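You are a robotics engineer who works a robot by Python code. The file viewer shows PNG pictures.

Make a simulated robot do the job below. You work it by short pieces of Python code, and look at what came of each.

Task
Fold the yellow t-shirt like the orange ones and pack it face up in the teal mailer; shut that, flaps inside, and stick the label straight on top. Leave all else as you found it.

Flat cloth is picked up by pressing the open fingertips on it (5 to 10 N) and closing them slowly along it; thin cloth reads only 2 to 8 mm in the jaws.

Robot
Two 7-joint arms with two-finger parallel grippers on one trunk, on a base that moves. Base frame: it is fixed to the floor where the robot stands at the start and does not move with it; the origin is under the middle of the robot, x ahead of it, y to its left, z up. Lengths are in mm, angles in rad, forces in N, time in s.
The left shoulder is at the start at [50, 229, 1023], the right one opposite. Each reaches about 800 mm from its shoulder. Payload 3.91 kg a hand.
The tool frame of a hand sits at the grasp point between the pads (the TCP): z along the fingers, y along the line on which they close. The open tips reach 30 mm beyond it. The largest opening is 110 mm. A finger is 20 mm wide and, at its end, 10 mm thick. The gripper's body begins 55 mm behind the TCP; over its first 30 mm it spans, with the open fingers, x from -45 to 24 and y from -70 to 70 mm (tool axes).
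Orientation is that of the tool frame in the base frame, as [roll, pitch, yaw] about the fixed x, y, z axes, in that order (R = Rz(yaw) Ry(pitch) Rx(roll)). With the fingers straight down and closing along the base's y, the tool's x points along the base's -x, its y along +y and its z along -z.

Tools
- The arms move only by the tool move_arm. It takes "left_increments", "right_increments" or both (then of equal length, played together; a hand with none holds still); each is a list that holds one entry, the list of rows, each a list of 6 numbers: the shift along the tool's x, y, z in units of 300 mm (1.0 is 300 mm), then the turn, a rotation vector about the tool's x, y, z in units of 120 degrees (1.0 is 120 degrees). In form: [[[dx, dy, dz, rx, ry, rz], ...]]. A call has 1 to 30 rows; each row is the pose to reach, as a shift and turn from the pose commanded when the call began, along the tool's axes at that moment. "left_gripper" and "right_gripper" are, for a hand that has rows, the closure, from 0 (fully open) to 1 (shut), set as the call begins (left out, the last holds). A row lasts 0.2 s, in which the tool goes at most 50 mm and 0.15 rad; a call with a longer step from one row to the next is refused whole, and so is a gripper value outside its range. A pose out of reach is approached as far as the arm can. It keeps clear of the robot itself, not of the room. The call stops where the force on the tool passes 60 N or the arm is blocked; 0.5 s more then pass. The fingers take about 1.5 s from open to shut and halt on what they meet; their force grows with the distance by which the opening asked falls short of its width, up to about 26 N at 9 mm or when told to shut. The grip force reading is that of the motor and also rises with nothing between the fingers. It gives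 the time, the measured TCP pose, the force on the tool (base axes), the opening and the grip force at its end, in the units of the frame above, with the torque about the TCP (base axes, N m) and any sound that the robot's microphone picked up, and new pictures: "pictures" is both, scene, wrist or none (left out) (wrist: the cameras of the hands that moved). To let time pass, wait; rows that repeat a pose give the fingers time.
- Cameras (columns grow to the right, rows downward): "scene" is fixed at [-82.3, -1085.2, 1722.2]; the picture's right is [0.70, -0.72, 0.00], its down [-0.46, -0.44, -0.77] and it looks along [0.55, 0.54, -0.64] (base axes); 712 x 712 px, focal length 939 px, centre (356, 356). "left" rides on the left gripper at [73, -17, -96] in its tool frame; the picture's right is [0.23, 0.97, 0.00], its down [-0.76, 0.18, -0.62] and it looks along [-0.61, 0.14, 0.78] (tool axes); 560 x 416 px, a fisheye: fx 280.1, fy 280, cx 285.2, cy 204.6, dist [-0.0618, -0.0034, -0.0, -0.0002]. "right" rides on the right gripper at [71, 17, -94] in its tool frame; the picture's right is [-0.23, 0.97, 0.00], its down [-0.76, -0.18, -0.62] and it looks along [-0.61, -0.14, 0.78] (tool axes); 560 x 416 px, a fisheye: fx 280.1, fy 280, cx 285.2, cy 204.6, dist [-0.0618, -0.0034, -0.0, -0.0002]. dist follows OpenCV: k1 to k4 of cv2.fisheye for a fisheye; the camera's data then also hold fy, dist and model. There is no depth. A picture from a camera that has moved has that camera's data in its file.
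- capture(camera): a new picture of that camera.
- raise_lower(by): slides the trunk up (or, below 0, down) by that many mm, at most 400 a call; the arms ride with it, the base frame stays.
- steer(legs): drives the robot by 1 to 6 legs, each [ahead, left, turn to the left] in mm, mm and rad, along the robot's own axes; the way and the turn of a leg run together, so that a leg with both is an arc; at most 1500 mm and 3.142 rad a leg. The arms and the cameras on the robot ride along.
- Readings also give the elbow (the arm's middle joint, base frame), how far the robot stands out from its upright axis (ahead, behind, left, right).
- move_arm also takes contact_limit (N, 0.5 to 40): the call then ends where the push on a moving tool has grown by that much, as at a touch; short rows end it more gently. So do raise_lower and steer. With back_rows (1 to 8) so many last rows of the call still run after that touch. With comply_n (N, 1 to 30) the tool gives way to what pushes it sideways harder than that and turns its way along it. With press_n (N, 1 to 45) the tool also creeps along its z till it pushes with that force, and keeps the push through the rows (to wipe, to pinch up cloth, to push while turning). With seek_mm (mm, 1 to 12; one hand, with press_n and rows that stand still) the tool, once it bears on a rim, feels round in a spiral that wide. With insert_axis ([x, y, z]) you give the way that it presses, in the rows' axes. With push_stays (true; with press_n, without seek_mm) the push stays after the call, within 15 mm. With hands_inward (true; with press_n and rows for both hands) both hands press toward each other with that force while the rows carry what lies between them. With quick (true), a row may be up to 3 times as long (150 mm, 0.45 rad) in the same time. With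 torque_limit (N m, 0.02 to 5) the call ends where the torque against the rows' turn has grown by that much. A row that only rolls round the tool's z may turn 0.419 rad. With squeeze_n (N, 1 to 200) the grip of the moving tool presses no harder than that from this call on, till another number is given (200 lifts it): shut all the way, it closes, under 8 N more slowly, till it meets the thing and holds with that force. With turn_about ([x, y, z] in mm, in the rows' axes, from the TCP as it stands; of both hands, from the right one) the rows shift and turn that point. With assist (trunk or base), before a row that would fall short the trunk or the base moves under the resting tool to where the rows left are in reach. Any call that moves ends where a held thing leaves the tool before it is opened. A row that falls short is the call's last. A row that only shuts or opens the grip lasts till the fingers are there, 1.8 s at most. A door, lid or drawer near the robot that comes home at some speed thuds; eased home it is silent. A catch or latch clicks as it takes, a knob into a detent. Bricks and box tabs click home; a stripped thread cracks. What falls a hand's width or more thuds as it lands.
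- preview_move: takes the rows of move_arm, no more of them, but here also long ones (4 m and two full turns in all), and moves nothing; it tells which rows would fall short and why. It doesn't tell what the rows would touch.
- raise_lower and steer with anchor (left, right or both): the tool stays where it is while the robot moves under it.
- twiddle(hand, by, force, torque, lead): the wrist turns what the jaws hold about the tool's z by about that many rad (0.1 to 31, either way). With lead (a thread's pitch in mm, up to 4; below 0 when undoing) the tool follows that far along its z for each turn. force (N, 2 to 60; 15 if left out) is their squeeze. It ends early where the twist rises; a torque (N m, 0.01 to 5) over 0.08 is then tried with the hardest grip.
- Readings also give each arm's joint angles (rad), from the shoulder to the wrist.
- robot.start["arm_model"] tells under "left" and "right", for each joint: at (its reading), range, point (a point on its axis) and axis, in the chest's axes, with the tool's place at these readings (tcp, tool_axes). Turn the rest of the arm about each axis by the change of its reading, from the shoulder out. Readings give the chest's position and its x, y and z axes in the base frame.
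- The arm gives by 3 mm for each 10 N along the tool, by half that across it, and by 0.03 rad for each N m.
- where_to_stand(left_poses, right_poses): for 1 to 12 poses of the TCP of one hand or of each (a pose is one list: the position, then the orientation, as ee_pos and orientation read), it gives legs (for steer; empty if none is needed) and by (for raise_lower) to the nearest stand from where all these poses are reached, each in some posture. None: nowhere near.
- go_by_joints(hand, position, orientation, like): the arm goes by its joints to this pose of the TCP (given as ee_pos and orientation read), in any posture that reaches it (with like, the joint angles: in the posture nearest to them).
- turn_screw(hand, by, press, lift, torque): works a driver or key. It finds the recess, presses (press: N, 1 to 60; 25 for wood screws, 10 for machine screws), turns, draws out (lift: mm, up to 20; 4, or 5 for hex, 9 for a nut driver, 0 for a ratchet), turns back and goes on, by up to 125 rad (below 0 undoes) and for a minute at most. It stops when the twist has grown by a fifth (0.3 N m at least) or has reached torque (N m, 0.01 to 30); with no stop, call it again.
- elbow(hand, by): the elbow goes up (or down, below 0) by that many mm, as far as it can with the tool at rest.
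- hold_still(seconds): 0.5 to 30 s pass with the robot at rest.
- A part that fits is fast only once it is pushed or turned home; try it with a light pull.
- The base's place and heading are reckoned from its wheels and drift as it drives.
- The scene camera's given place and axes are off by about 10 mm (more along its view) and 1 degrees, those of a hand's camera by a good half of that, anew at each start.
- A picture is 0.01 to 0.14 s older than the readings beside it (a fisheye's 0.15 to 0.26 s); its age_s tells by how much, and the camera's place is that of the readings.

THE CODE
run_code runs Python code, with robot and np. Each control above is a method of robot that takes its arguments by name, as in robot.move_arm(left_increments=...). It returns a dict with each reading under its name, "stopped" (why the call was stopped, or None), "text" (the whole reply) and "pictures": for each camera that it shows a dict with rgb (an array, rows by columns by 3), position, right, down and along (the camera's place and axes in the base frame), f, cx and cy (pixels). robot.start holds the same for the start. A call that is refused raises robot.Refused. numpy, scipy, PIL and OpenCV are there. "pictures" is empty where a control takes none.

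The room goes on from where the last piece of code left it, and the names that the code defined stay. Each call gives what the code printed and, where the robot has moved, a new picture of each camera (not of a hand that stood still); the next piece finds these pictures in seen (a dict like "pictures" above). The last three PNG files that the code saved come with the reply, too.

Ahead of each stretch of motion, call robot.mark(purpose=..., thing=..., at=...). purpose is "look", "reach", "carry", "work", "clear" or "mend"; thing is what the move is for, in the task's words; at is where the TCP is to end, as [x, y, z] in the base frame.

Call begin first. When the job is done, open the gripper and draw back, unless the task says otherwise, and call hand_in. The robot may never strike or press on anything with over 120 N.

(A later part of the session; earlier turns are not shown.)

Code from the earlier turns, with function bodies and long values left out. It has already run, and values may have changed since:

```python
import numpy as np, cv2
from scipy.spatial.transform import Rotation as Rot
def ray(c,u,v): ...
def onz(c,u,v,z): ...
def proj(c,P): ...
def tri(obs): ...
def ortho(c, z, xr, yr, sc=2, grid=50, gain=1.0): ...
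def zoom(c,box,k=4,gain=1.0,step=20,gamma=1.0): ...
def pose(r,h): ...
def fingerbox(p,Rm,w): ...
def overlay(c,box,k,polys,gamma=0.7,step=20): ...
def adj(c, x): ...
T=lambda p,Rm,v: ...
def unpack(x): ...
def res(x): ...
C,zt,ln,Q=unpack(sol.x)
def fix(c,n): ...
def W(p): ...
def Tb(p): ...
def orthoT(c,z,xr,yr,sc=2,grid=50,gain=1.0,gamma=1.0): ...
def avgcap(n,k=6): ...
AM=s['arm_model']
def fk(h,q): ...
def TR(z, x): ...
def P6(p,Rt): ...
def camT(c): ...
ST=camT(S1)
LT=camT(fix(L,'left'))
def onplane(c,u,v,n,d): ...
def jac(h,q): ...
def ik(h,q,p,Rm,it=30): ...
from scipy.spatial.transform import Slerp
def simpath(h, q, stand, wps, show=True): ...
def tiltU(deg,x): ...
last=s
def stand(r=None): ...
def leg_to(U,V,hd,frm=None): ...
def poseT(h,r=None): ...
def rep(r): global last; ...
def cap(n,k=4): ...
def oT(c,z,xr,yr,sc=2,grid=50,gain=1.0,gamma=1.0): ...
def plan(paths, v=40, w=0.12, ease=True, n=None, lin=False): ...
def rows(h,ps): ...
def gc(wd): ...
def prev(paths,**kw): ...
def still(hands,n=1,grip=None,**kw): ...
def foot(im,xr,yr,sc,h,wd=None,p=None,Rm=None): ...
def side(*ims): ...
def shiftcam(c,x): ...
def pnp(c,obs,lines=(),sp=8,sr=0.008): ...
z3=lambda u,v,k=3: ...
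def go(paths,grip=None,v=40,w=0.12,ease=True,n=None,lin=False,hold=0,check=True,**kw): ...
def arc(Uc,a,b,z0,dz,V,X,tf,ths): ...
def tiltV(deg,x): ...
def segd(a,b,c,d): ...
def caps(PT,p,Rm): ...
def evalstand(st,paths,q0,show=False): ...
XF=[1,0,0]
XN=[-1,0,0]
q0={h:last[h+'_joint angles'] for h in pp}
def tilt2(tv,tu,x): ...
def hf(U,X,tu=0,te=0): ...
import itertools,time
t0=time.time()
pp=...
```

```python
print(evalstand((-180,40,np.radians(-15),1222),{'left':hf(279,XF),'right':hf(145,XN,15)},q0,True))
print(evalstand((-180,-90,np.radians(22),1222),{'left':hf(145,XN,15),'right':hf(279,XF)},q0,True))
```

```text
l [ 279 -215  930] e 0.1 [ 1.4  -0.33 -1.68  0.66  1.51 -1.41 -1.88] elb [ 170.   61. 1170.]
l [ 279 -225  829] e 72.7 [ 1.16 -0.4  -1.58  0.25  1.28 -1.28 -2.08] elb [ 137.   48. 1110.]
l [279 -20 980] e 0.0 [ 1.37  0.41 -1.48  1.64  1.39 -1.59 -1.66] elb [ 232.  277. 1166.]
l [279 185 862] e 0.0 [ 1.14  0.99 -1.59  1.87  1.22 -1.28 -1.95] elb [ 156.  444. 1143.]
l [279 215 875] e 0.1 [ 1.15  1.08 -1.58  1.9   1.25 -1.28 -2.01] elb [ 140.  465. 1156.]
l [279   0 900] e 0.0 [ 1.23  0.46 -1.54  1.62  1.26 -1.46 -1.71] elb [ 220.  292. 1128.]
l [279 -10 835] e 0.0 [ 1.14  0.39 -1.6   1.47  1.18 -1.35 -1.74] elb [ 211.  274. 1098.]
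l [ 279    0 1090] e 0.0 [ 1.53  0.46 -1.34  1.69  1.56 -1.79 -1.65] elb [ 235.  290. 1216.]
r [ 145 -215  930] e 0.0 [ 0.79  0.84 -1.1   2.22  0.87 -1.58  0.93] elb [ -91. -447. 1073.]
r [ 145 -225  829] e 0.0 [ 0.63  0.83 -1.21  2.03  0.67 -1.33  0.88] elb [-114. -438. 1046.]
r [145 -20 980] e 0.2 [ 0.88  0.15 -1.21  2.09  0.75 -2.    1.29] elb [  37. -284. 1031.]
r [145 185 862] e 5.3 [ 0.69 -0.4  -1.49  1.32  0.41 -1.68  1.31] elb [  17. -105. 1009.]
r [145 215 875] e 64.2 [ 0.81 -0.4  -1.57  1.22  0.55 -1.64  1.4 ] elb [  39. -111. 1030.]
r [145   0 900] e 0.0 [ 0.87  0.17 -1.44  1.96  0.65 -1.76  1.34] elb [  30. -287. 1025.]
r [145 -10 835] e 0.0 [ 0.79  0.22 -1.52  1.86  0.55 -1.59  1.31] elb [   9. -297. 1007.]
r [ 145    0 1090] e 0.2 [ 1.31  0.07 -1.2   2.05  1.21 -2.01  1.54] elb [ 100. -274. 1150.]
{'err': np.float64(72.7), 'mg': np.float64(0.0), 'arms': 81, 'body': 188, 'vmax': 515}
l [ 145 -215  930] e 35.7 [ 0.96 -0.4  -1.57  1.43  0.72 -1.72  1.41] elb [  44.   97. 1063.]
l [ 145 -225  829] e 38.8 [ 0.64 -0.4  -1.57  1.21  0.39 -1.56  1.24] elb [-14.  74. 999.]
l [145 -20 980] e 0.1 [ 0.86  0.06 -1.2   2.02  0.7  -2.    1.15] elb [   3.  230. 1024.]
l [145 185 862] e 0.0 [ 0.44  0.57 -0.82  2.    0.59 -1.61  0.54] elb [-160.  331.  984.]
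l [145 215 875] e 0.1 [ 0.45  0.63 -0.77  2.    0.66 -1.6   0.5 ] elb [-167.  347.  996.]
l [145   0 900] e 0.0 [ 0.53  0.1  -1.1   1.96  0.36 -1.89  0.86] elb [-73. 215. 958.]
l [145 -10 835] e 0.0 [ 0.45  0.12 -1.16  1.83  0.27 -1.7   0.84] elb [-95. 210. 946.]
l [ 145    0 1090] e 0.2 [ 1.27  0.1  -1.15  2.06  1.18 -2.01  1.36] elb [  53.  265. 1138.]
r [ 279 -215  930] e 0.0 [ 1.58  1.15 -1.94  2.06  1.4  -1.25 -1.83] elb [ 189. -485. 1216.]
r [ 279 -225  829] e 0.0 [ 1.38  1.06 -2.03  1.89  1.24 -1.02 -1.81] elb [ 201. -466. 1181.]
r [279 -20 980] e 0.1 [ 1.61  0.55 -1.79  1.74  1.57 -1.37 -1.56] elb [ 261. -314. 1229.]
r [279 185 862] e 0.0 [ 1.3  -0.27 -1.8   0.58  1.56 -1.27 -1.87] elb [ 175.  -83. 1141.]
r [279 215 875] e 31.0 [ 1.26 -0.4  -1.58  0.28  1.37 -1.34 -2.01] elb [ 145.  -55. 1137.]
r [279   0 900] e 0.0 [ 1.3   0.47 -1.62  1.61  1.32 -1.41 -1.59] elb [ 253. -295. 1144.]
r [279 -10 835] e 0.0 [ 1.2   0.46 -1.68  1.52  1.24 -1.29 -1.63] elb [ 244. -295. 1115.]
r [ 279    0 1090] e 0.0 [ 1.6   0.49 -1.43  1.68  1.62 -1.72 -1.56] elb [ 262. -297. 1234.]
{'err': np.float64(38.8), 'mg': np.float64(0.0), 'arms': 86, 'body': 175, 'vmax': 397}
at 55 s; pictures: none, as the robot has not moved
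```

```python
def hf(U,X,tu=0,te=0): return [([U,-200,900],tilt2(0,tu,X)),([U,-222,829],tilt2(0,tu,X)),([U,-20,975],tilt2(0,tu,X)),([U,185,860],tilt2(te,tu,X)),([U,208,868],tilt2(te,tu,X))]
t0=time.time(); res_=[]
for nm,pp,hds,Vs in(('Lfar',{'left':hf(279,XF,8),'right':hf(145,XN,15)},(-20,-35,-50,-65),(0,40,80,120,160,200)),('Rfar',{'left':hf(145,XN,15),'right':hf(279,XF,8)},(20,35,50,65),(-260,-220,-180,-140,-100,-60))):
  for hd,U,V,z in itertools.product(hds,(-180,-215),Vs,(1222,1100)):
    e=evalstand((U,V,np.radians(hd),z),pp,q0)
    if e['err']<8: print(nm,hd,U,V,z,e)
print(time.time()-t0)
```

```text
Rfar 35 -180 -180 1100 {'err': np.float64(1.8), 'mg': np.float64(0.0), 'arms': 64, 'body': 200, 'vmax': 299}
Rfar 50 -180 -220 1222 {'err': np.float64(6.9), 'mg': np.float64(0.0), 'arms': 69, 'body': 148, 'vmax': 289}
8.074899196624756
at 55 s; pictures: none, as the robot has not moved
```

```python
print('baseboard foot',[np.round(onz(LT,u,v,0)) for u,v in((343,205),(411,100))], np.round(onz(ST,37,505,0)))
for V in(480,490): print('window corner',np.round(onplane(ST,234,62,[0,1,0],V)),np.round(onplane(ST,0,114,[0,1,0],V)))
def A1(U,X,tu): return [([U,-200,900],tilt2(0,tu,X)),([U,-222,829],tilt2(0,tu,X)),([U,-150,925],tilt2(0,tu,X)),([U,-70,970],tilt2(0,tu,X))]
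def A2(U,X,tu,te): return [([U,40,965],tilt2(0,tu,X)),([U,185,860],tilt2(te,tu,X)),([U,205,868],tilt2(te,tu,X)),([U,0,900],tilt2(0,tu,X)),([U,-10,835],tilt2(0,tu,X)),([U,0,1090],tilt2(0,tu,X))]
print(evalstand(stand(),{'left':A1(279,XF,0),'right':A1(145,XN,10)},q0,True))
for hd,U,V,te in itertools.product((0,-12,-24,12),(-180,-210),(10,35,60),(0,-15)):
    e=evalstand((U,V,np.radians(hd),1222),{'left':A2(279,XF,0,te),'right':A2(145,XN,5,te)},q0)
    if e['err']<25: print(hd,U,V,te,e)
```

```text
baseboard foot [array([476., 491.,   0.]), array([-136.,  489.,    0.])] [-113.  493.    0.]
window corner [509. 480. 961.] [ 19. 480. 975.]
window corner [514. 490. 956.] [ 22. 490. 970.]
l [ 279 -200  900] e 0.0 [ 1.39 -0.17 -1.79  1.06  1.5  -1.32 -1.89] elb [ 170.   70. 1165.]
l [ 279 -222  829] e 0.0 [ 1.23 -0.32 -1.84  0.76  1.46 -1.23 -2.  ] elb [ 144.   26. 1122.]
l [ 279 -150  925] e 0.0 [ 1.46  0.01 -1.78  1.29  1.53 -1.34 -1.84] elb [ 182.  125. 1186.]
l [279 -70 970] e 0.0 [ 1.56  0.28 -1.76  1.56  1.56 -1.38 -1.86] elb [ 177.  207. 1216.]
r [ 145 -200  900] e 0.1 [ 0.54  0.58 -1.04  2.26  0.64 -1.87  1.25] elb [  21. -473.  998.]
r [ 145 -222  829] e 0.0 [ 0.42  0.66 -1.08  2.14  0.52 -1.63  1.16] elb [ -14. -494.  994.]
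r [ 145 -150  925] e 0.0 [ 0.63  0.39 -1.08  2.21  0.64 -2.    1.33] elb [  53. -419.  991.]
r [145 -70 970] e 0.0 [ 0.93  0.16 -1.26  2.06  0.86 -2.01  1.6 ] elb [ 125. -348. 1043.]
{'err': np.float64(0.1), 'mg': np.float64(0.0), 'arms': 66, 'body': 203, 'vmax': 257}
0 -180 10 0 {'err': np.float64(0.1), 'mg': np.float64(0.0), 'arms': 44, 'body': 204, 'vmax': 473}
0 -180 35 0 {'err': np.float64(0.1), 'mg': np.float64(0.0), 'arms': 47, 'body': 208, 'vmax': 483}
0 -180 35 -15 {'err': np.float64(20.9), 'mg': np.float64(0.0), 'arms': 35, 'body': 214, 'vmax': 516}
0 -180 60 0 {'err': np.float64(0.2), 'mg': np.float64(0.0), 'arms': 49, 'body': 213, 'vmax': 491}
0 -180 60 -15 {'err': np.float64(0.1), 'mg': np.float64(0.0), 'arms': 41, 'body': 214, 'vmax': 527}
0 -210 10 0 {'err': np.float64(0.3), 'mg': np.float64(0.0), 'arms': 37, 'body': 211, 'vmax': 458}
0 -210 35 0 {'err': np.float64(0.1), 'mg': np.float64(0.0), 'arms': 40, 'body': 215, 'vmax': 468}
0 -210 60 0 {'err': np.float64(0.2), 'mg': np.float64(0.0), 'arms': 43, 'body': 221, 'vmax': 477}
0 -210 60 -15 {'err': np.float64(0.2), 'mg': np.float64(0.0), 'arms': 35, 'body': 228, 'vmax': 512}
-12 -180 60 0 {'err': np.float64(0.7), 'mg': np.float64(0.0), 'arms': 57, 'body': 187, 'vmax': 501}
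-12 -210 60 0 {'err': np.float64(5.5), 'mg': np.float64(0.0), 'arms': 52, 'body': 195, 'vmax': 490}
12 -180 10 0 {'err': np.float64(0.2), 'mg': np.float64(0.0), 'arms': 32, 'body': 214, 'vmax': 453}
12 -180 10 -15 {'err': np.float64(0.2), 'mg': np.float64(0.0), 'arms': 19, 'body': 214, 'vmax': 482}
12 -180 35 0 {'err': np.float64(0.2), 'mg': np.float64(0.0), 'arms': 36, 'body': 214, 'vmax': 462}
12 -180 35 -15 {'err': np.float64(0.2), 'mg': np.float64(0.0), 'arms': 23, 'body': 214, 'vmax': 494}
12 -180 60 0 {'err': np.float64(0.2), 'mg': np.float64(0.0), 'arms': 38, 'body': 214, 'vmax': 471}
12 -180 60 -15 {'err': np.float64(0.2), 'mg': np.float64(0.0), 'arms': 27, 'body': 214, 'vmax': 505}
12 -210 10 0 {'err': np.float64(0.2), 'mg': np.float64(0.0), 'arms': 22, 'body': 242, 'vmax': 434}
12 -210 10 -15 {'err': np.float64(0.2), 'mg': np.float64(0.0), 'arms': 9, 'body': 244, 'vmax': 462}
12 -210 35 0 {'err': np.float64(0.7), 'mg': np.float64(0.0), 'arms': 25, 'body': 244, 'vmax': 443}
12 -210 35 -15 {'err': np.float64(0.8), 'mg': np.float64(0.0), 'arms': 13, 'body': 244, 'vmax': 474}
at 55 s; pictures: none, as the robot has not moved
```

```python
robot.mark(purpose='reach',thing='yellow t-shirt',at=list(W([279,-224,833])))
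p6={'left':[([160,75,900],tilt2(0,15,[.2,1,0])),([265,-60,940],tilt2(0,3,[1,.6,0])),([279,-205,915],tilt2(3,3,XF))],
'right':[([180,-215,892],tilt2(0,22,[-.2,-1,0])),([150,-215,910],tilt2(0,10,[-1,-.6,0])),([143,-208,905],tilt2(3,6,XN))]}
print(evalstand(stand(),p6,q0,True))
r=go(p6,grip={'left':46,'right':46},v=40)
L2=cap('left');R2=cap('right')
a=oT(L2,zt+10,(80,350),(-290,230),3,grid=50,gain=1.2);a.save('a.png')
b=oT(R2,zt+10,(80,350),(-290,230),3,grid=50,gain=1.3);b.save('b.png')
```

```text
l [160  75 900] e 0.0 [ 1.22  0.87 -1.77  2.31  0.82 -1.38 -0.21] elb [  73.  367. 1147.]
l [265 -60 940] e 0.0 [ 1.44  0.33 -1.71  1.66  1.38 -1.39 -1.25] elb [ 170.  224. 1182.]
l [ 279 -205  915] e 0.0 [ 1.39 -0.2  -1.74  1.07  1.42 -1.4  -1.84] elb [ 168.   61. 1167.]
r [ 180 -215  892] e 0.0 [ 0.98  0.75 -1.56  2.25  0.6  -1.52  0.14] elb [  74. -513. 1089.]
r [ 150 -215  910] e 0.0 [ 0.83  0.73 -1.3   2.28  0.83 -1.7   0.86] elb [  59. -508. 1062.]
r [ 143 -208  905] e 0.0 [ 0.71  0.7  -1.17  2.26  0.86 -1.72  1.34] elb [  43. -502. 1040.]
{'err': np.float64(0.0), 'mg': np.float64(0.2), 'arms': 56, 'body': 238, 'vmax': 417}
t 59.5 stopped: None stand [-176.31  -87.85    0.   1221.9 ]
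  left p [ 278.5 -205.1  913.9] z [ 0.04  0.05 -1.  ] x [ 1.   -0.    0.04] F [0.1 0.1 0.2] w 46.4 gf 0.0 elb [ 169.   61. 1162.] q [ 1.38 -0.19 -1.72  1.07  1.4  -1.42 -1.85]
  right p [ 143.4 -207.1  905.5] z [ 0.1   0.05 -0.99] x [-1.    0.01 -0.1 ] F [ 0.5  0.2 -0.2] w 46.2 gf 0.1 elb [  44. -501. 1038.] q [ 0.72  0.69 -1.16  2.25  0.87 -1.73  1.34]
  extra {"left joints allow a turn about the tool's z of": [1.047, -4.887], "right joints allow a turn about the tool's z of": [1.92, -4.887]}
at 59 s; pictures: scene, right, left, a.png, b.png
```

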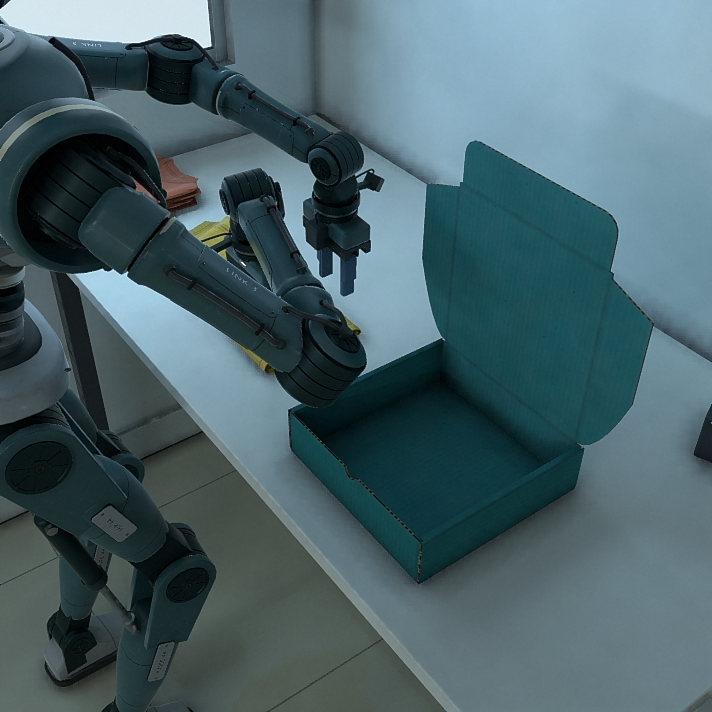

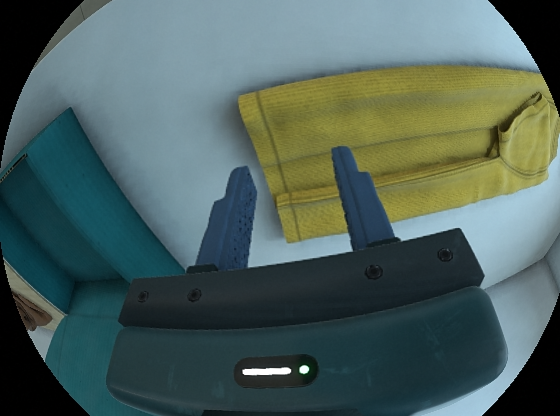

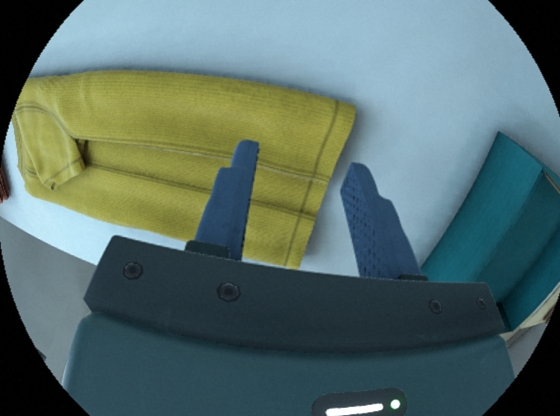

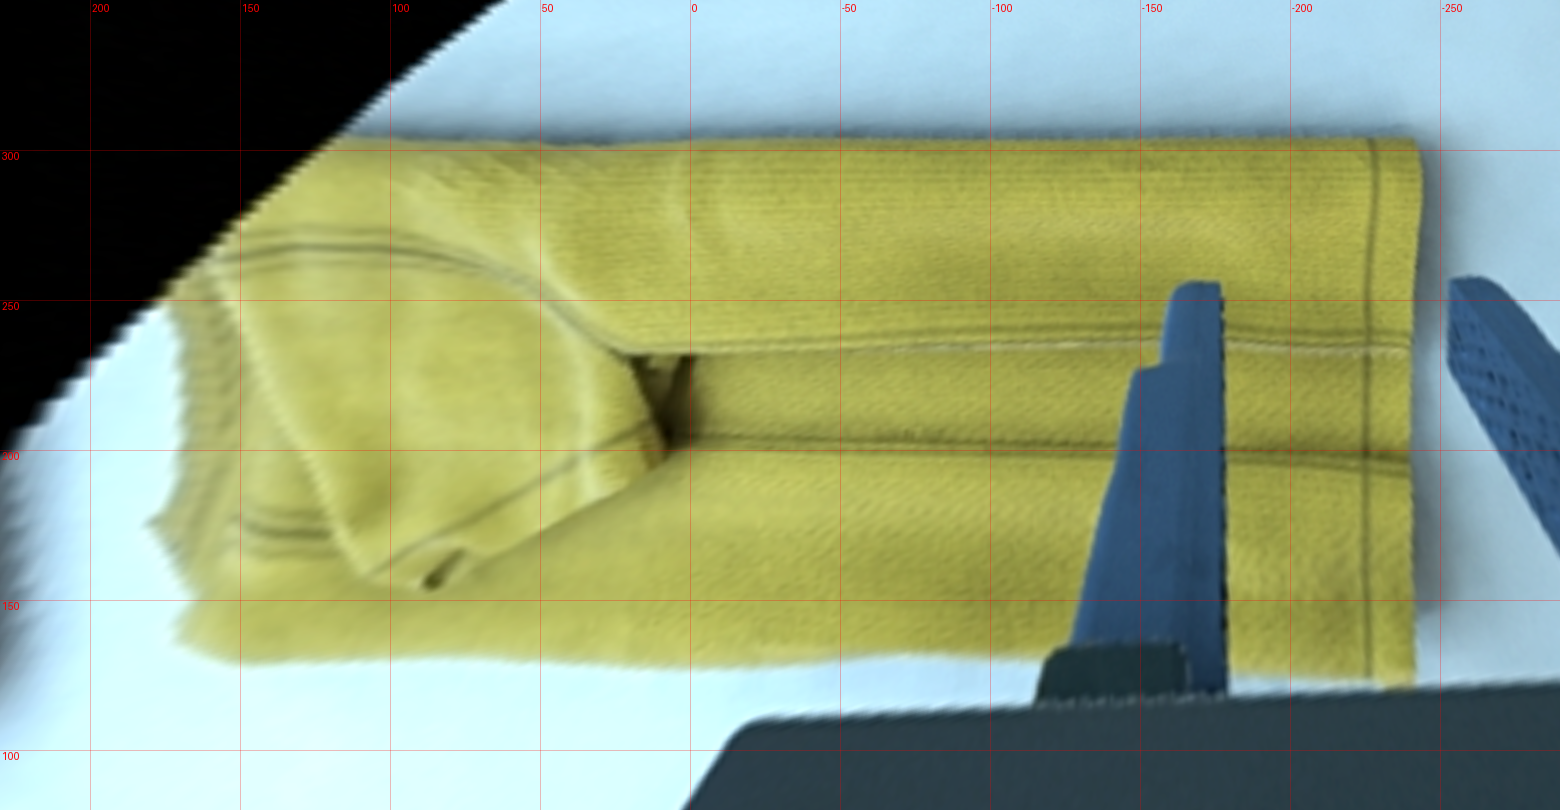

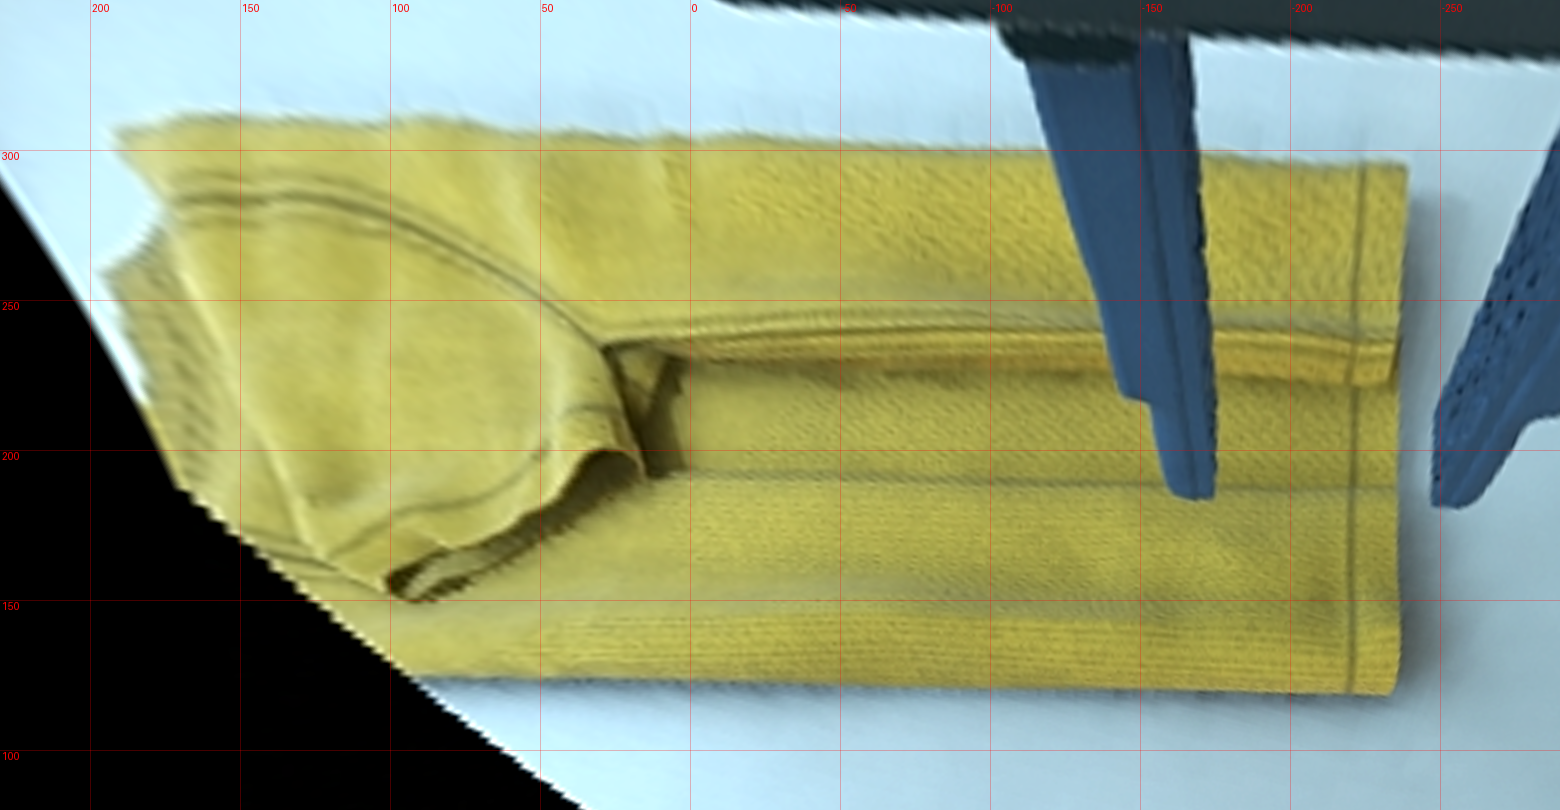

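```python
p7={'left':[([277,-227,862],tilt2(5,0,XF)),([277,-229,838],tilt2(6,0,XF))],'right':[([150,-222,862],tilt2(5,3,XN)),([150,-224,837],tilt2(6,2,XN))]}
print(evalstand(stand(),p7,{h:last[h+'_joint angles'] for h in p7},True))
r=go(p7,v=20)
L2=cap('left');R2=cap('right')
a=foot(oT(L2,zt+7,(170,340),(-290,-130),4,grid=20),(170,340),(-290,-130),4,'left')
b=foot(oT(R2,zt+7,(90,260),(-290,-130),4,grid=20),(90,260),(-290,-130),4,'right')
side(a,b).save('a.png')
```

```text
l [ 277 -227  862] e 0.0 [ 1.26 -0.37 -1.76  0.74  1.39 -1.39 -1.98] elb [ 141.   12. 1132.]
l [ 277 -229  838] e 11.0 [ 1.14 -0.4  -1.62  0.61  1.19 -1.42 -2.05] elb [ 126.    2. 1105.]
r [ 150 -222  862] e 0.0 [ 0.64  0.75 -1.17  2.15  0.86 -1.56  1.23] elb [  24. -515. 1036.]
r [ 150 -224  837] e 0.1 [ 0.61  0.76 -1.19  2.09  0.84 -1.49  1.18] elb [  16. -516. 1031.]
{'err': np.float64(11.0), 'mg': np.float64(0.0), 'arms': 36, 'body': 257, 'vmax': 191}
t 61.3 stopped: None stand [-176.31  -87.85    0.   1222.9 ]
  left p [ 277.4 -229.1  838.7] z [ 0.    0.1  -0.99] x [ 1. -0.  0.] F [0.1 0.  0.3] w 46.4 gf 0.0 elb [ 127.   -3. 1113.] q [ 1.17 -0.41 -1.7   0.62  1.27 -1.39 -2.04]
  right p [ 149.9 -224.7  836.2] z [ 0.04  0.1  -0.99] x [-1.    0.   -0.04] F [-0.1  0.5 -0.1] w 46.2 gf 0.1 elb [  14. -517. 1030.] q [ 0.6   0.75 -1.18  2.09  0.83 -1.49  1.18]
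  extra {"left joints allow a turn about the tool's z of": [0.873, -2.269], "right joints allow a turn about the tool's z of": [2.618, -4.712]}
at 61 s; pictures: scene, right, left, a.png
```

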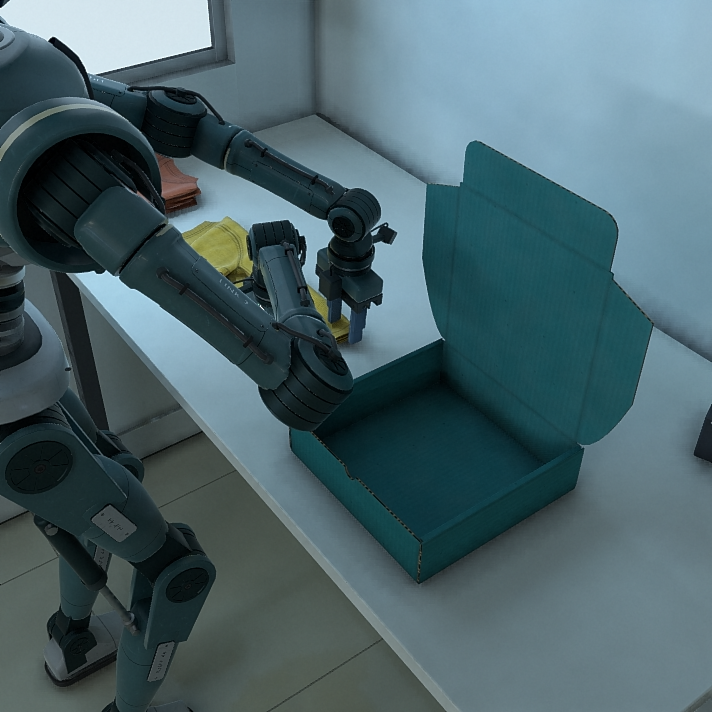

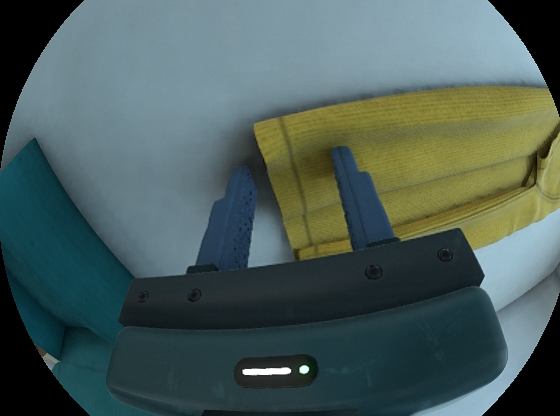

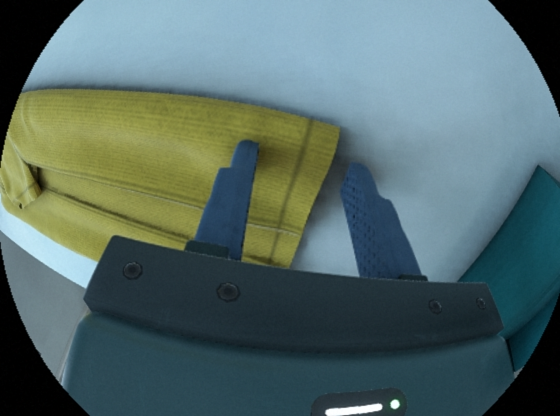

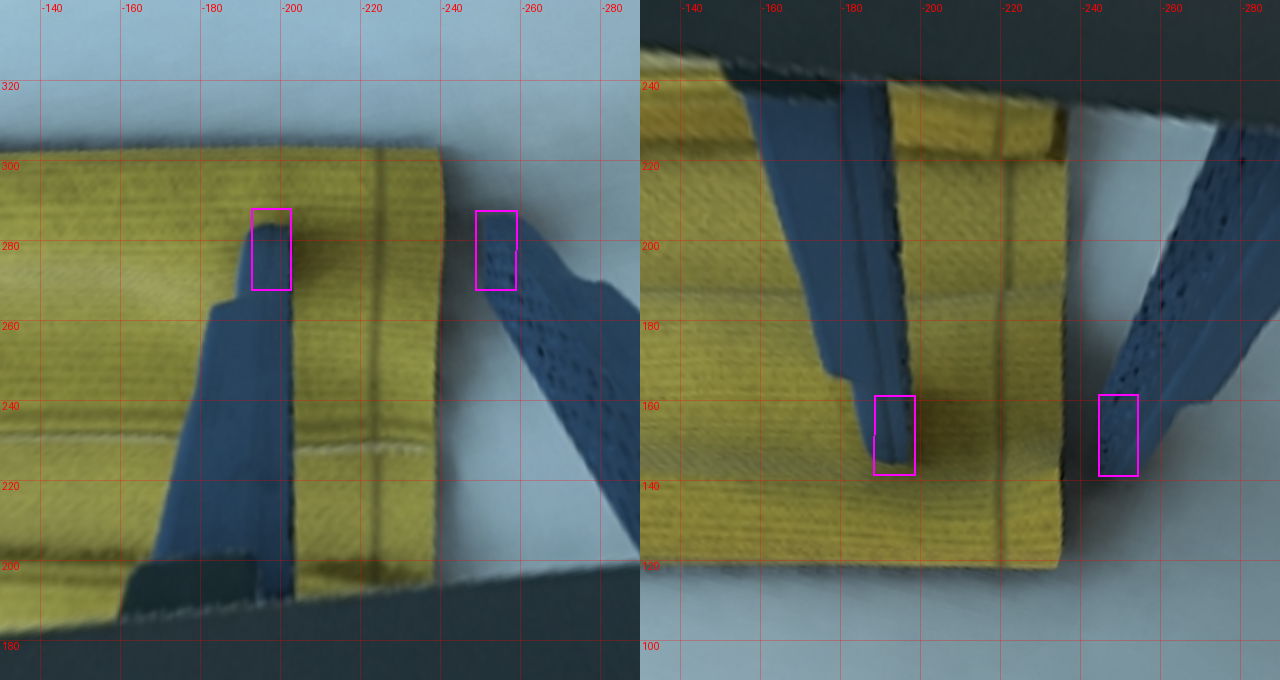

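```python
print(robot.preview_move(left_increments=[[[0,0,10/300,0,0,0]]],right_increments=[[[0,0,10/300,0,0,0]]])['text'])
r=still(['left','right'],n=6,press_n=8)
print(r['left_ft_torque'],r['right_ft_torque'])
for h in('left','right'): print(h,pose(r,h)[1].T@np.array(r[h+'_ft_torque']))
```

```text
left hand would fall short: row 1 (row 1: the arm would meet the robot's body; short by 6.0 mm and 0.0 rad; the last pose is in reach with the trunk moved by -100.0 mm; with assist the robot looks for a place from which the rows are in reach)
t 62.4 stopped: None stand [-176.31  -87.85    0.   1222.9 ]
  left p [ 277.6 -227.8  830.8] z [ 0.01  0.1  -0.99] x [ 1.   -0.    0.01] F [0.6 0.3 9.3] w 46.2 gf 0.1 elb [ 124.   -4. 1109.] q [ 1.16 -0.42 -1.71  0.6   1.26 -1.37 -2.05]
  right p [ 150.5 -224.2  830.9] z [ 0.04  0.09 -0.99] x [-1.    0.   -0.04] F [-0.5 -1.7  8.9] w 46.2 gf 0.5 elb [  15. -514. 1028.] q [ 0.6   0.74 -1.19  2.07  0.82 -1.49  1.18]
  extra {'left_mean force': [0.3, -0.03, 2.27], 'left hand out of reach, approached as far as the arm can': 'row 4 (row 4: joint 2 at its end (1 is at the shoulder); short by 0.0 mm and 0.0 rad)', 'right_mean force': [-0.37, -0.5, 3.62], "left joints allow a turn about the tool's z of": [0.873, -5.061], "right joints allow a turn about the tool's z of": [2.618, -4.712]}
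[-0.22, 0.05, 0.0] [-0.35, 0.19, 0.01]
left [-0.226 -0.007 -0.001]
right [ 0.379  0.121 -0.015]
at 62 s; pictures: scene, right, left
```

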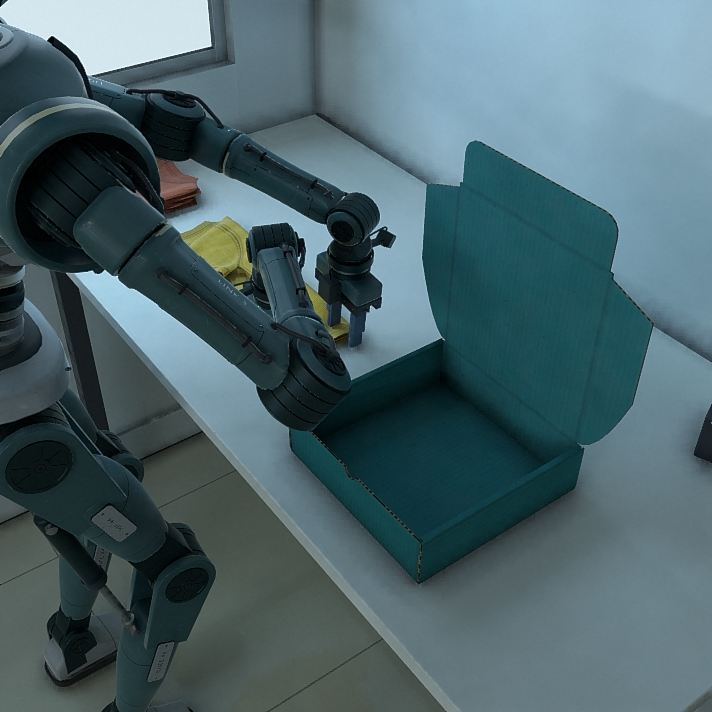

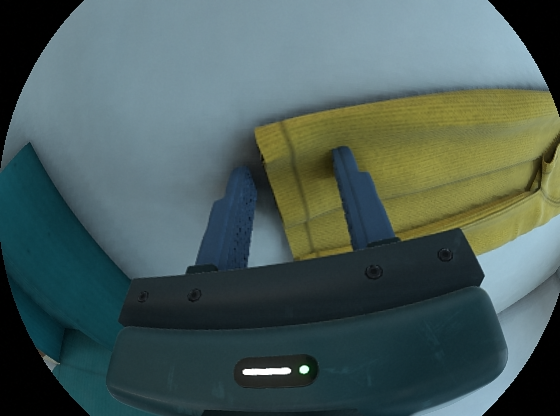

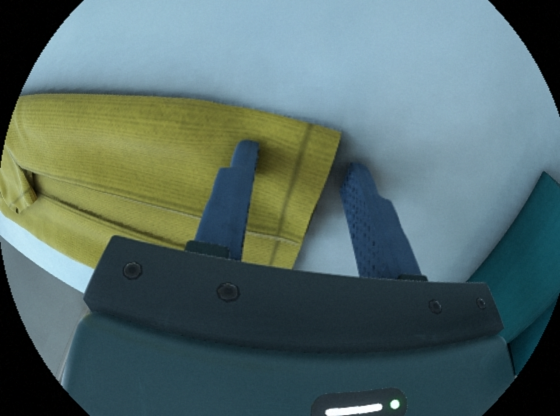

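```python
r=still(['left','right'],n=4,grip={'left':0,'right':0},press_n=8)
L2=cap('left');R2=cap('right')
side(zoom(L2,(150,60,450,280),3,step=0),zoom(R2,(150,60,450,280),3,step=0,gamma=.8)).save('a.png')
```

```text
t 68.3 stopped: None stand [-176.31  -87.85    0.   1222.6 ]
  left p [ 277.5 -225.5  830.8] z [ 0.01  0.1  -0.99] x [ 1.   -0.    0.01] F [-0.2  1.4  9.1] w 7.1 gf 12.6 elb [ 126.   -1. 1109.] q [ 1.16 -0.41 -1.7   0.62  1.26 -1.38 -2.04]
  right p [ 151.  -222.4  831.1] z [ 0.04  0.11 -0.99] x [-1.    0.   -0.04] F [0.6 1.6 7.5] w 6.1 gf 10.9 elb [  14. -515. 1028.] q [ 0.59  0.74 -1.18  2.07  0.82 -1.47  1.18]
  extra {'left_mean force': [0.31, 1.25, 8.2], 'right_mean force': [1.03, 1.59, 7.9], "left joints allow a turn about the tool's z of": [0.873, -0.873], "right joints allow a turn about the tool's z of": [2.618, -4.712]}
at 68 s; pictures: scene, right, left, a.png
```

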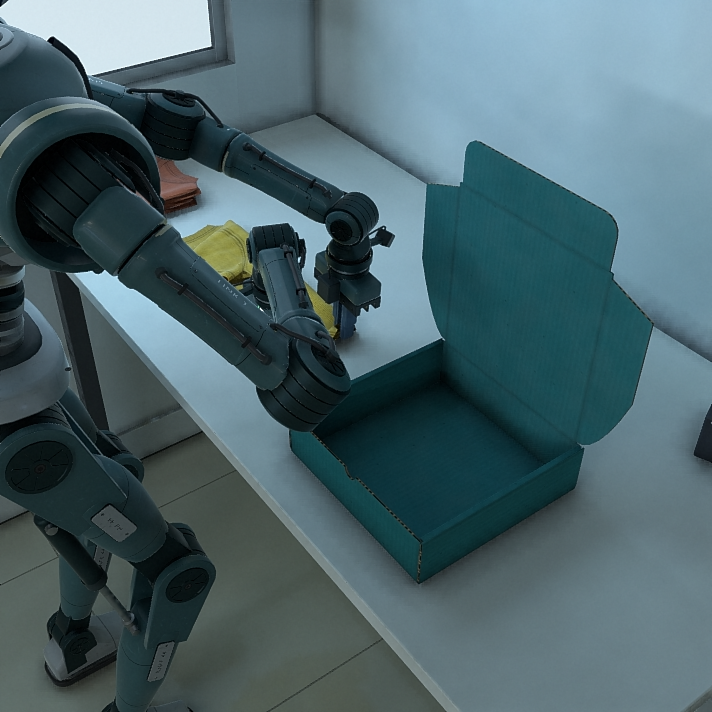

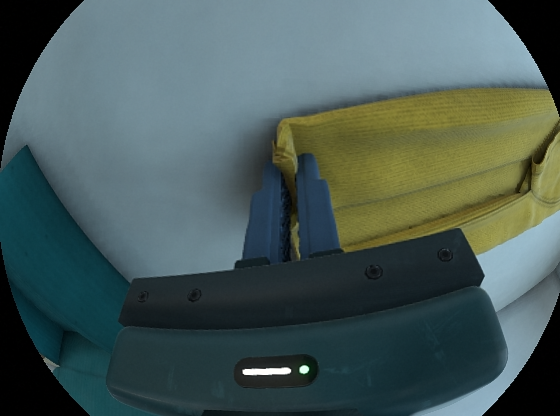

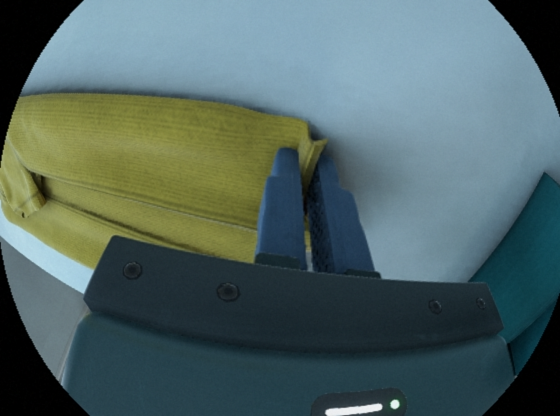

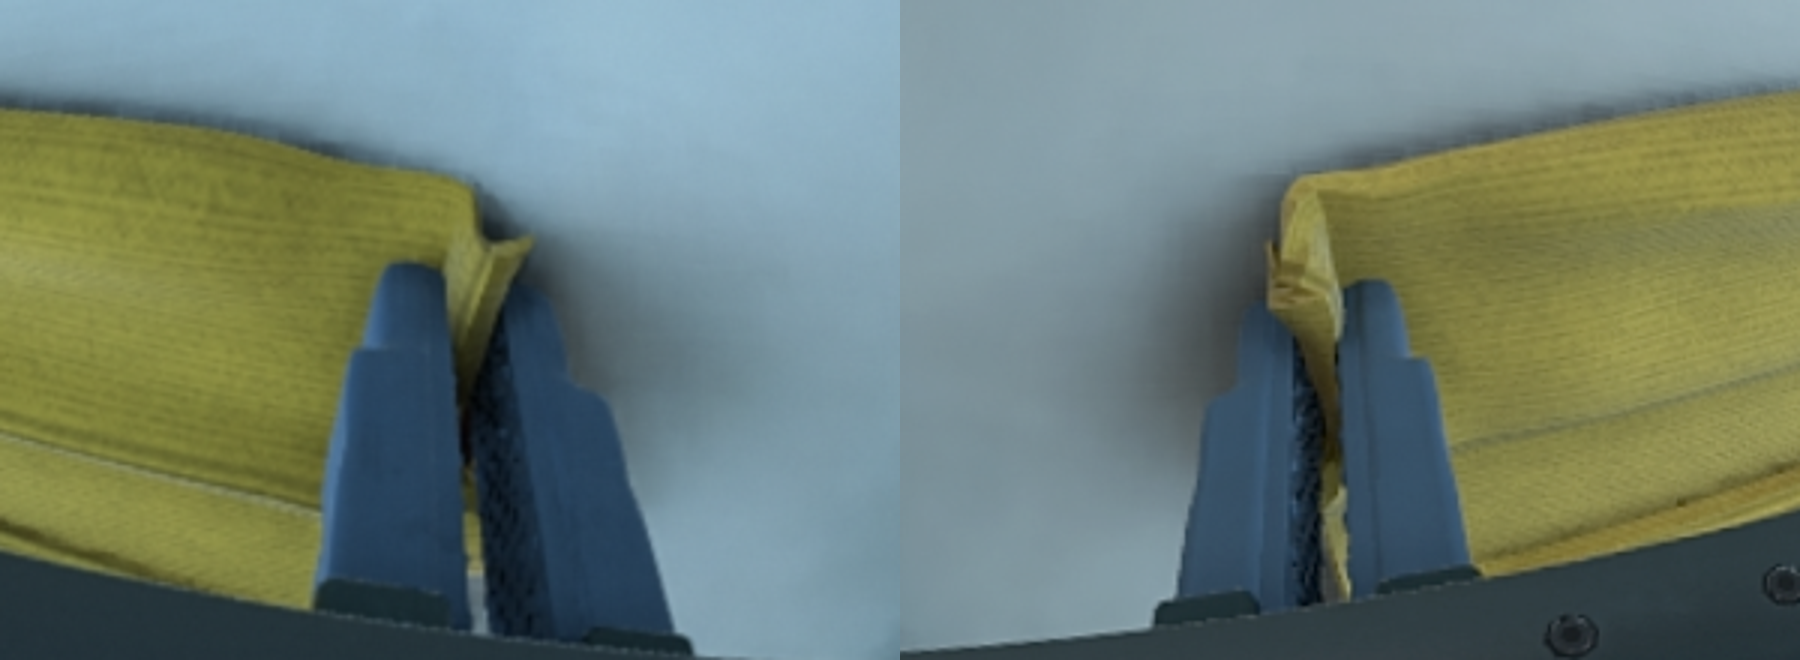

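```python
robot.mark(purpose='work',thing='yellow t-shirt',at=list(W([214,150,860])))
p8={'left':[([278,-214,865],tilt2(4,0,XF)),([279,-165,932],tilt2(0,0,XF)),([280,-87,970],tilt2(0,0,XF))],
'right':[([150,-211,865],tilt2(4,4,XN)),([147,-162,932],tilt2(0,8,XN)),([145,-84,970],tilt2(0,11,XN))]}
print(evalstand(stand(),p8,{h:last[h+'_joint angles'] for h in p7},True))
r=go(p8,grip={'left':0,'right':0},v=20)
L2=cap('left');R2=cap('right')
side(zoom(L2,(60,20,460,280),2,step=0),zoom(R2,(150,20,560,280),2,step=0,gamma=.8)).save('a.png')
```

```text
l [ 278 -214  865] e 0.2 [ 1.25 -0.29 -1.7   0.85  1.33 -1.4  -1.96] elb [ 149.   35. 1128.]
l [ 279 -165  932] e 0.0 [ 1.36 -0.02 -1.62  1.25  1.39 -1.46 -1.86] elb [ 176.  115. 1158.]
l [280 -87 970] e 0.0 [ 1.43  0.24 -1.58  1.52  1.43 -1.52 -1.86] elb [ 176.  195. 1179.]
r [ 150 -211  865] e 0.2 [ 0.65  0.71 -1.18  2.15  0.82 -1.61  1.26] elb [  30. -504. 1030.]
r [ 147 -162  932] e 0.0 [ 0.8   0.49 -1.2   2.21  0.84 -1.9   1.44] elb [  81. -446. 1031.]
r [145 -84 970] e 0.0 [ 0.95  0.22 -1.28  2.1   0.88 -1.98  1.62] elb [ 127. -364. 1049.]
{'err': np.float64(0.2), 'mg': np.float64(0.02), 'arms': 43, 'body': 201, 'vmax': 245}
t 71.5 stopped: None stand [-176.31  -87.85    0.   1221.8 ]
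  left p [280.1 -87.3 966.7] z [-0.  0. -1.] x [ 1. -0. -0.] F [-0.9  0.  -0.1] w 6.9 gf 12.3 elb [ 171.  192. 1146.] q [ 1.31  0.23 -1.44  1.51  1.32 -1.62 -1.88]
  right p [145.5 -85.4 964.9] z [ 0.18 -0.   -0.98] x [-0.98 -0.01 -0.18] F [ 1.2  0.2 -0.4] w 5.2 gf 26.2 elb [ 157. -379. 1110.] q [ 1.19  0.26 -1.49  2.09  1.06 -1.77  1.75]
  extra {"left joints allow a turn about the tool's z of": [1.047, -5.061], "right joints allow a turn about the tool's z of": [1.396, -4.887]}
at 72 s; pictures: scene, right, left, a.png
```

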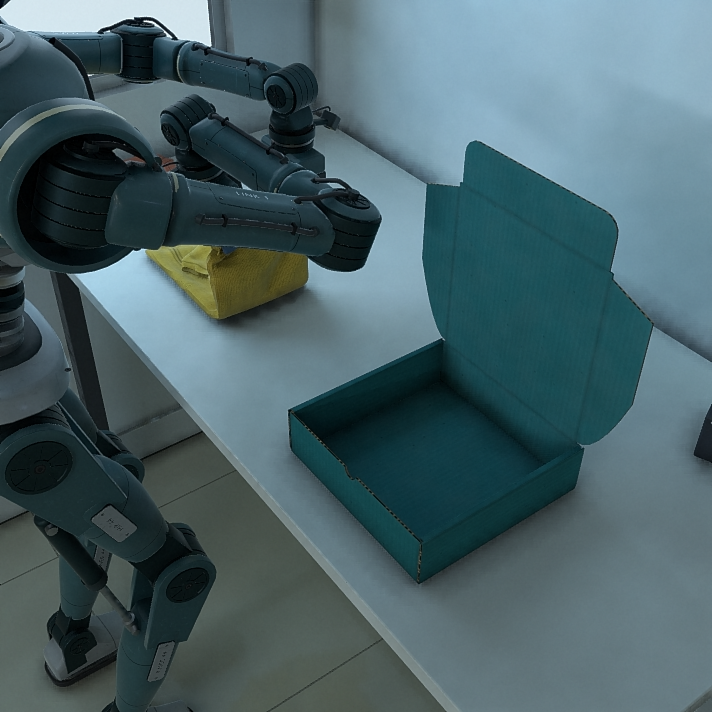

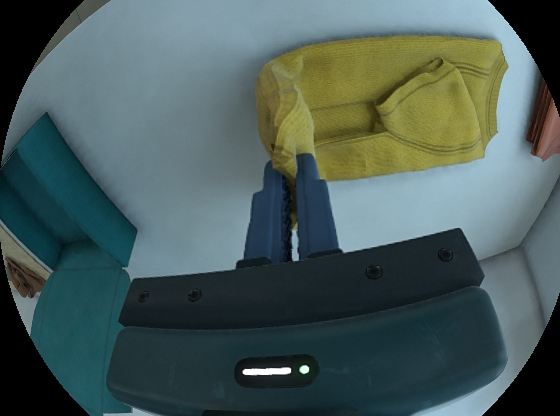

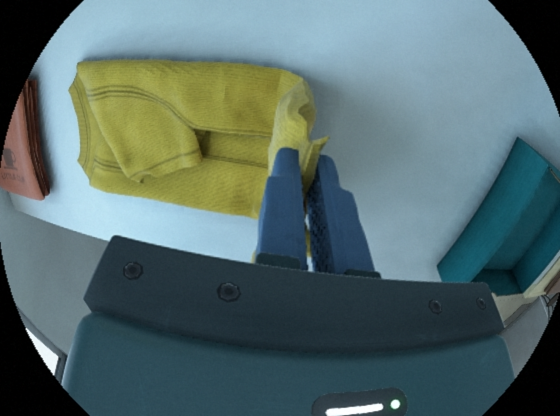

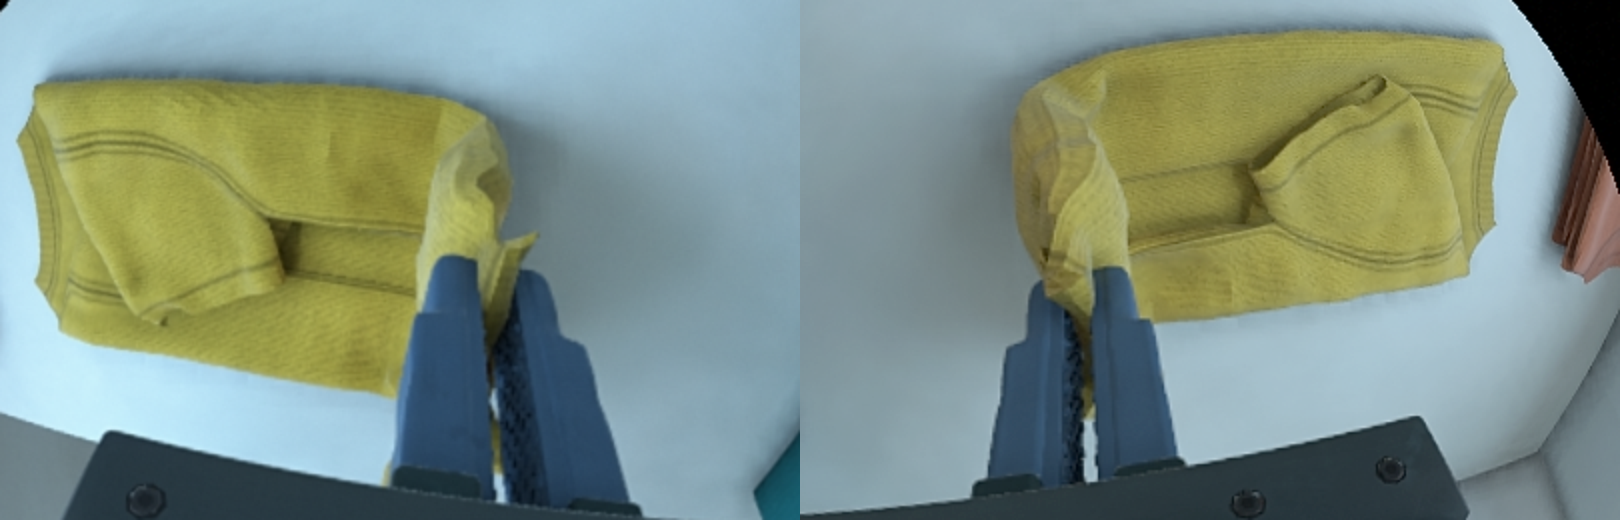

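```python
r=rep(robot.steer(legs=[[0,115,0]]))
L2=cap('left');R2=cap('right')
a=oT(L2,zt+8,(80,350),(-120,300),3,grid=50,gain=1.2);a.save('a.png')
b=oT(R2,zt+8,(80,350),(-120,300),3,grid=50,gain=1.3);b.save('b.png')
```

```text
t 73.3 stopped: None stand [-178.15   25.38   -0.01 1221.8 ]
  left p [279.9  26.7 966.4] z [-0.  0. -1.] x [ 1. -0. -0.] F [-1.1 -0.2  0.2] w 6.9 gf 12.7 elb [ 171.  306. 1146.] q [ 1.31  0.23 -1.44  1.51  1.32 -1.62 -1.88]
  right p [145.3  28.7 964.6] z [ 0.18 -0.   -0.98] x [-0.98 -0.   -0.18] F [ 1.   0.2 -0.6] w 5.2 gf 25.7 elb [ 156. -265. 1110.] q [ 1.19  0.26 -1.49  2.09  1.06 -1.77  1.75]
at 73 s; pictures: scene, right, left, a.png, b.png
```

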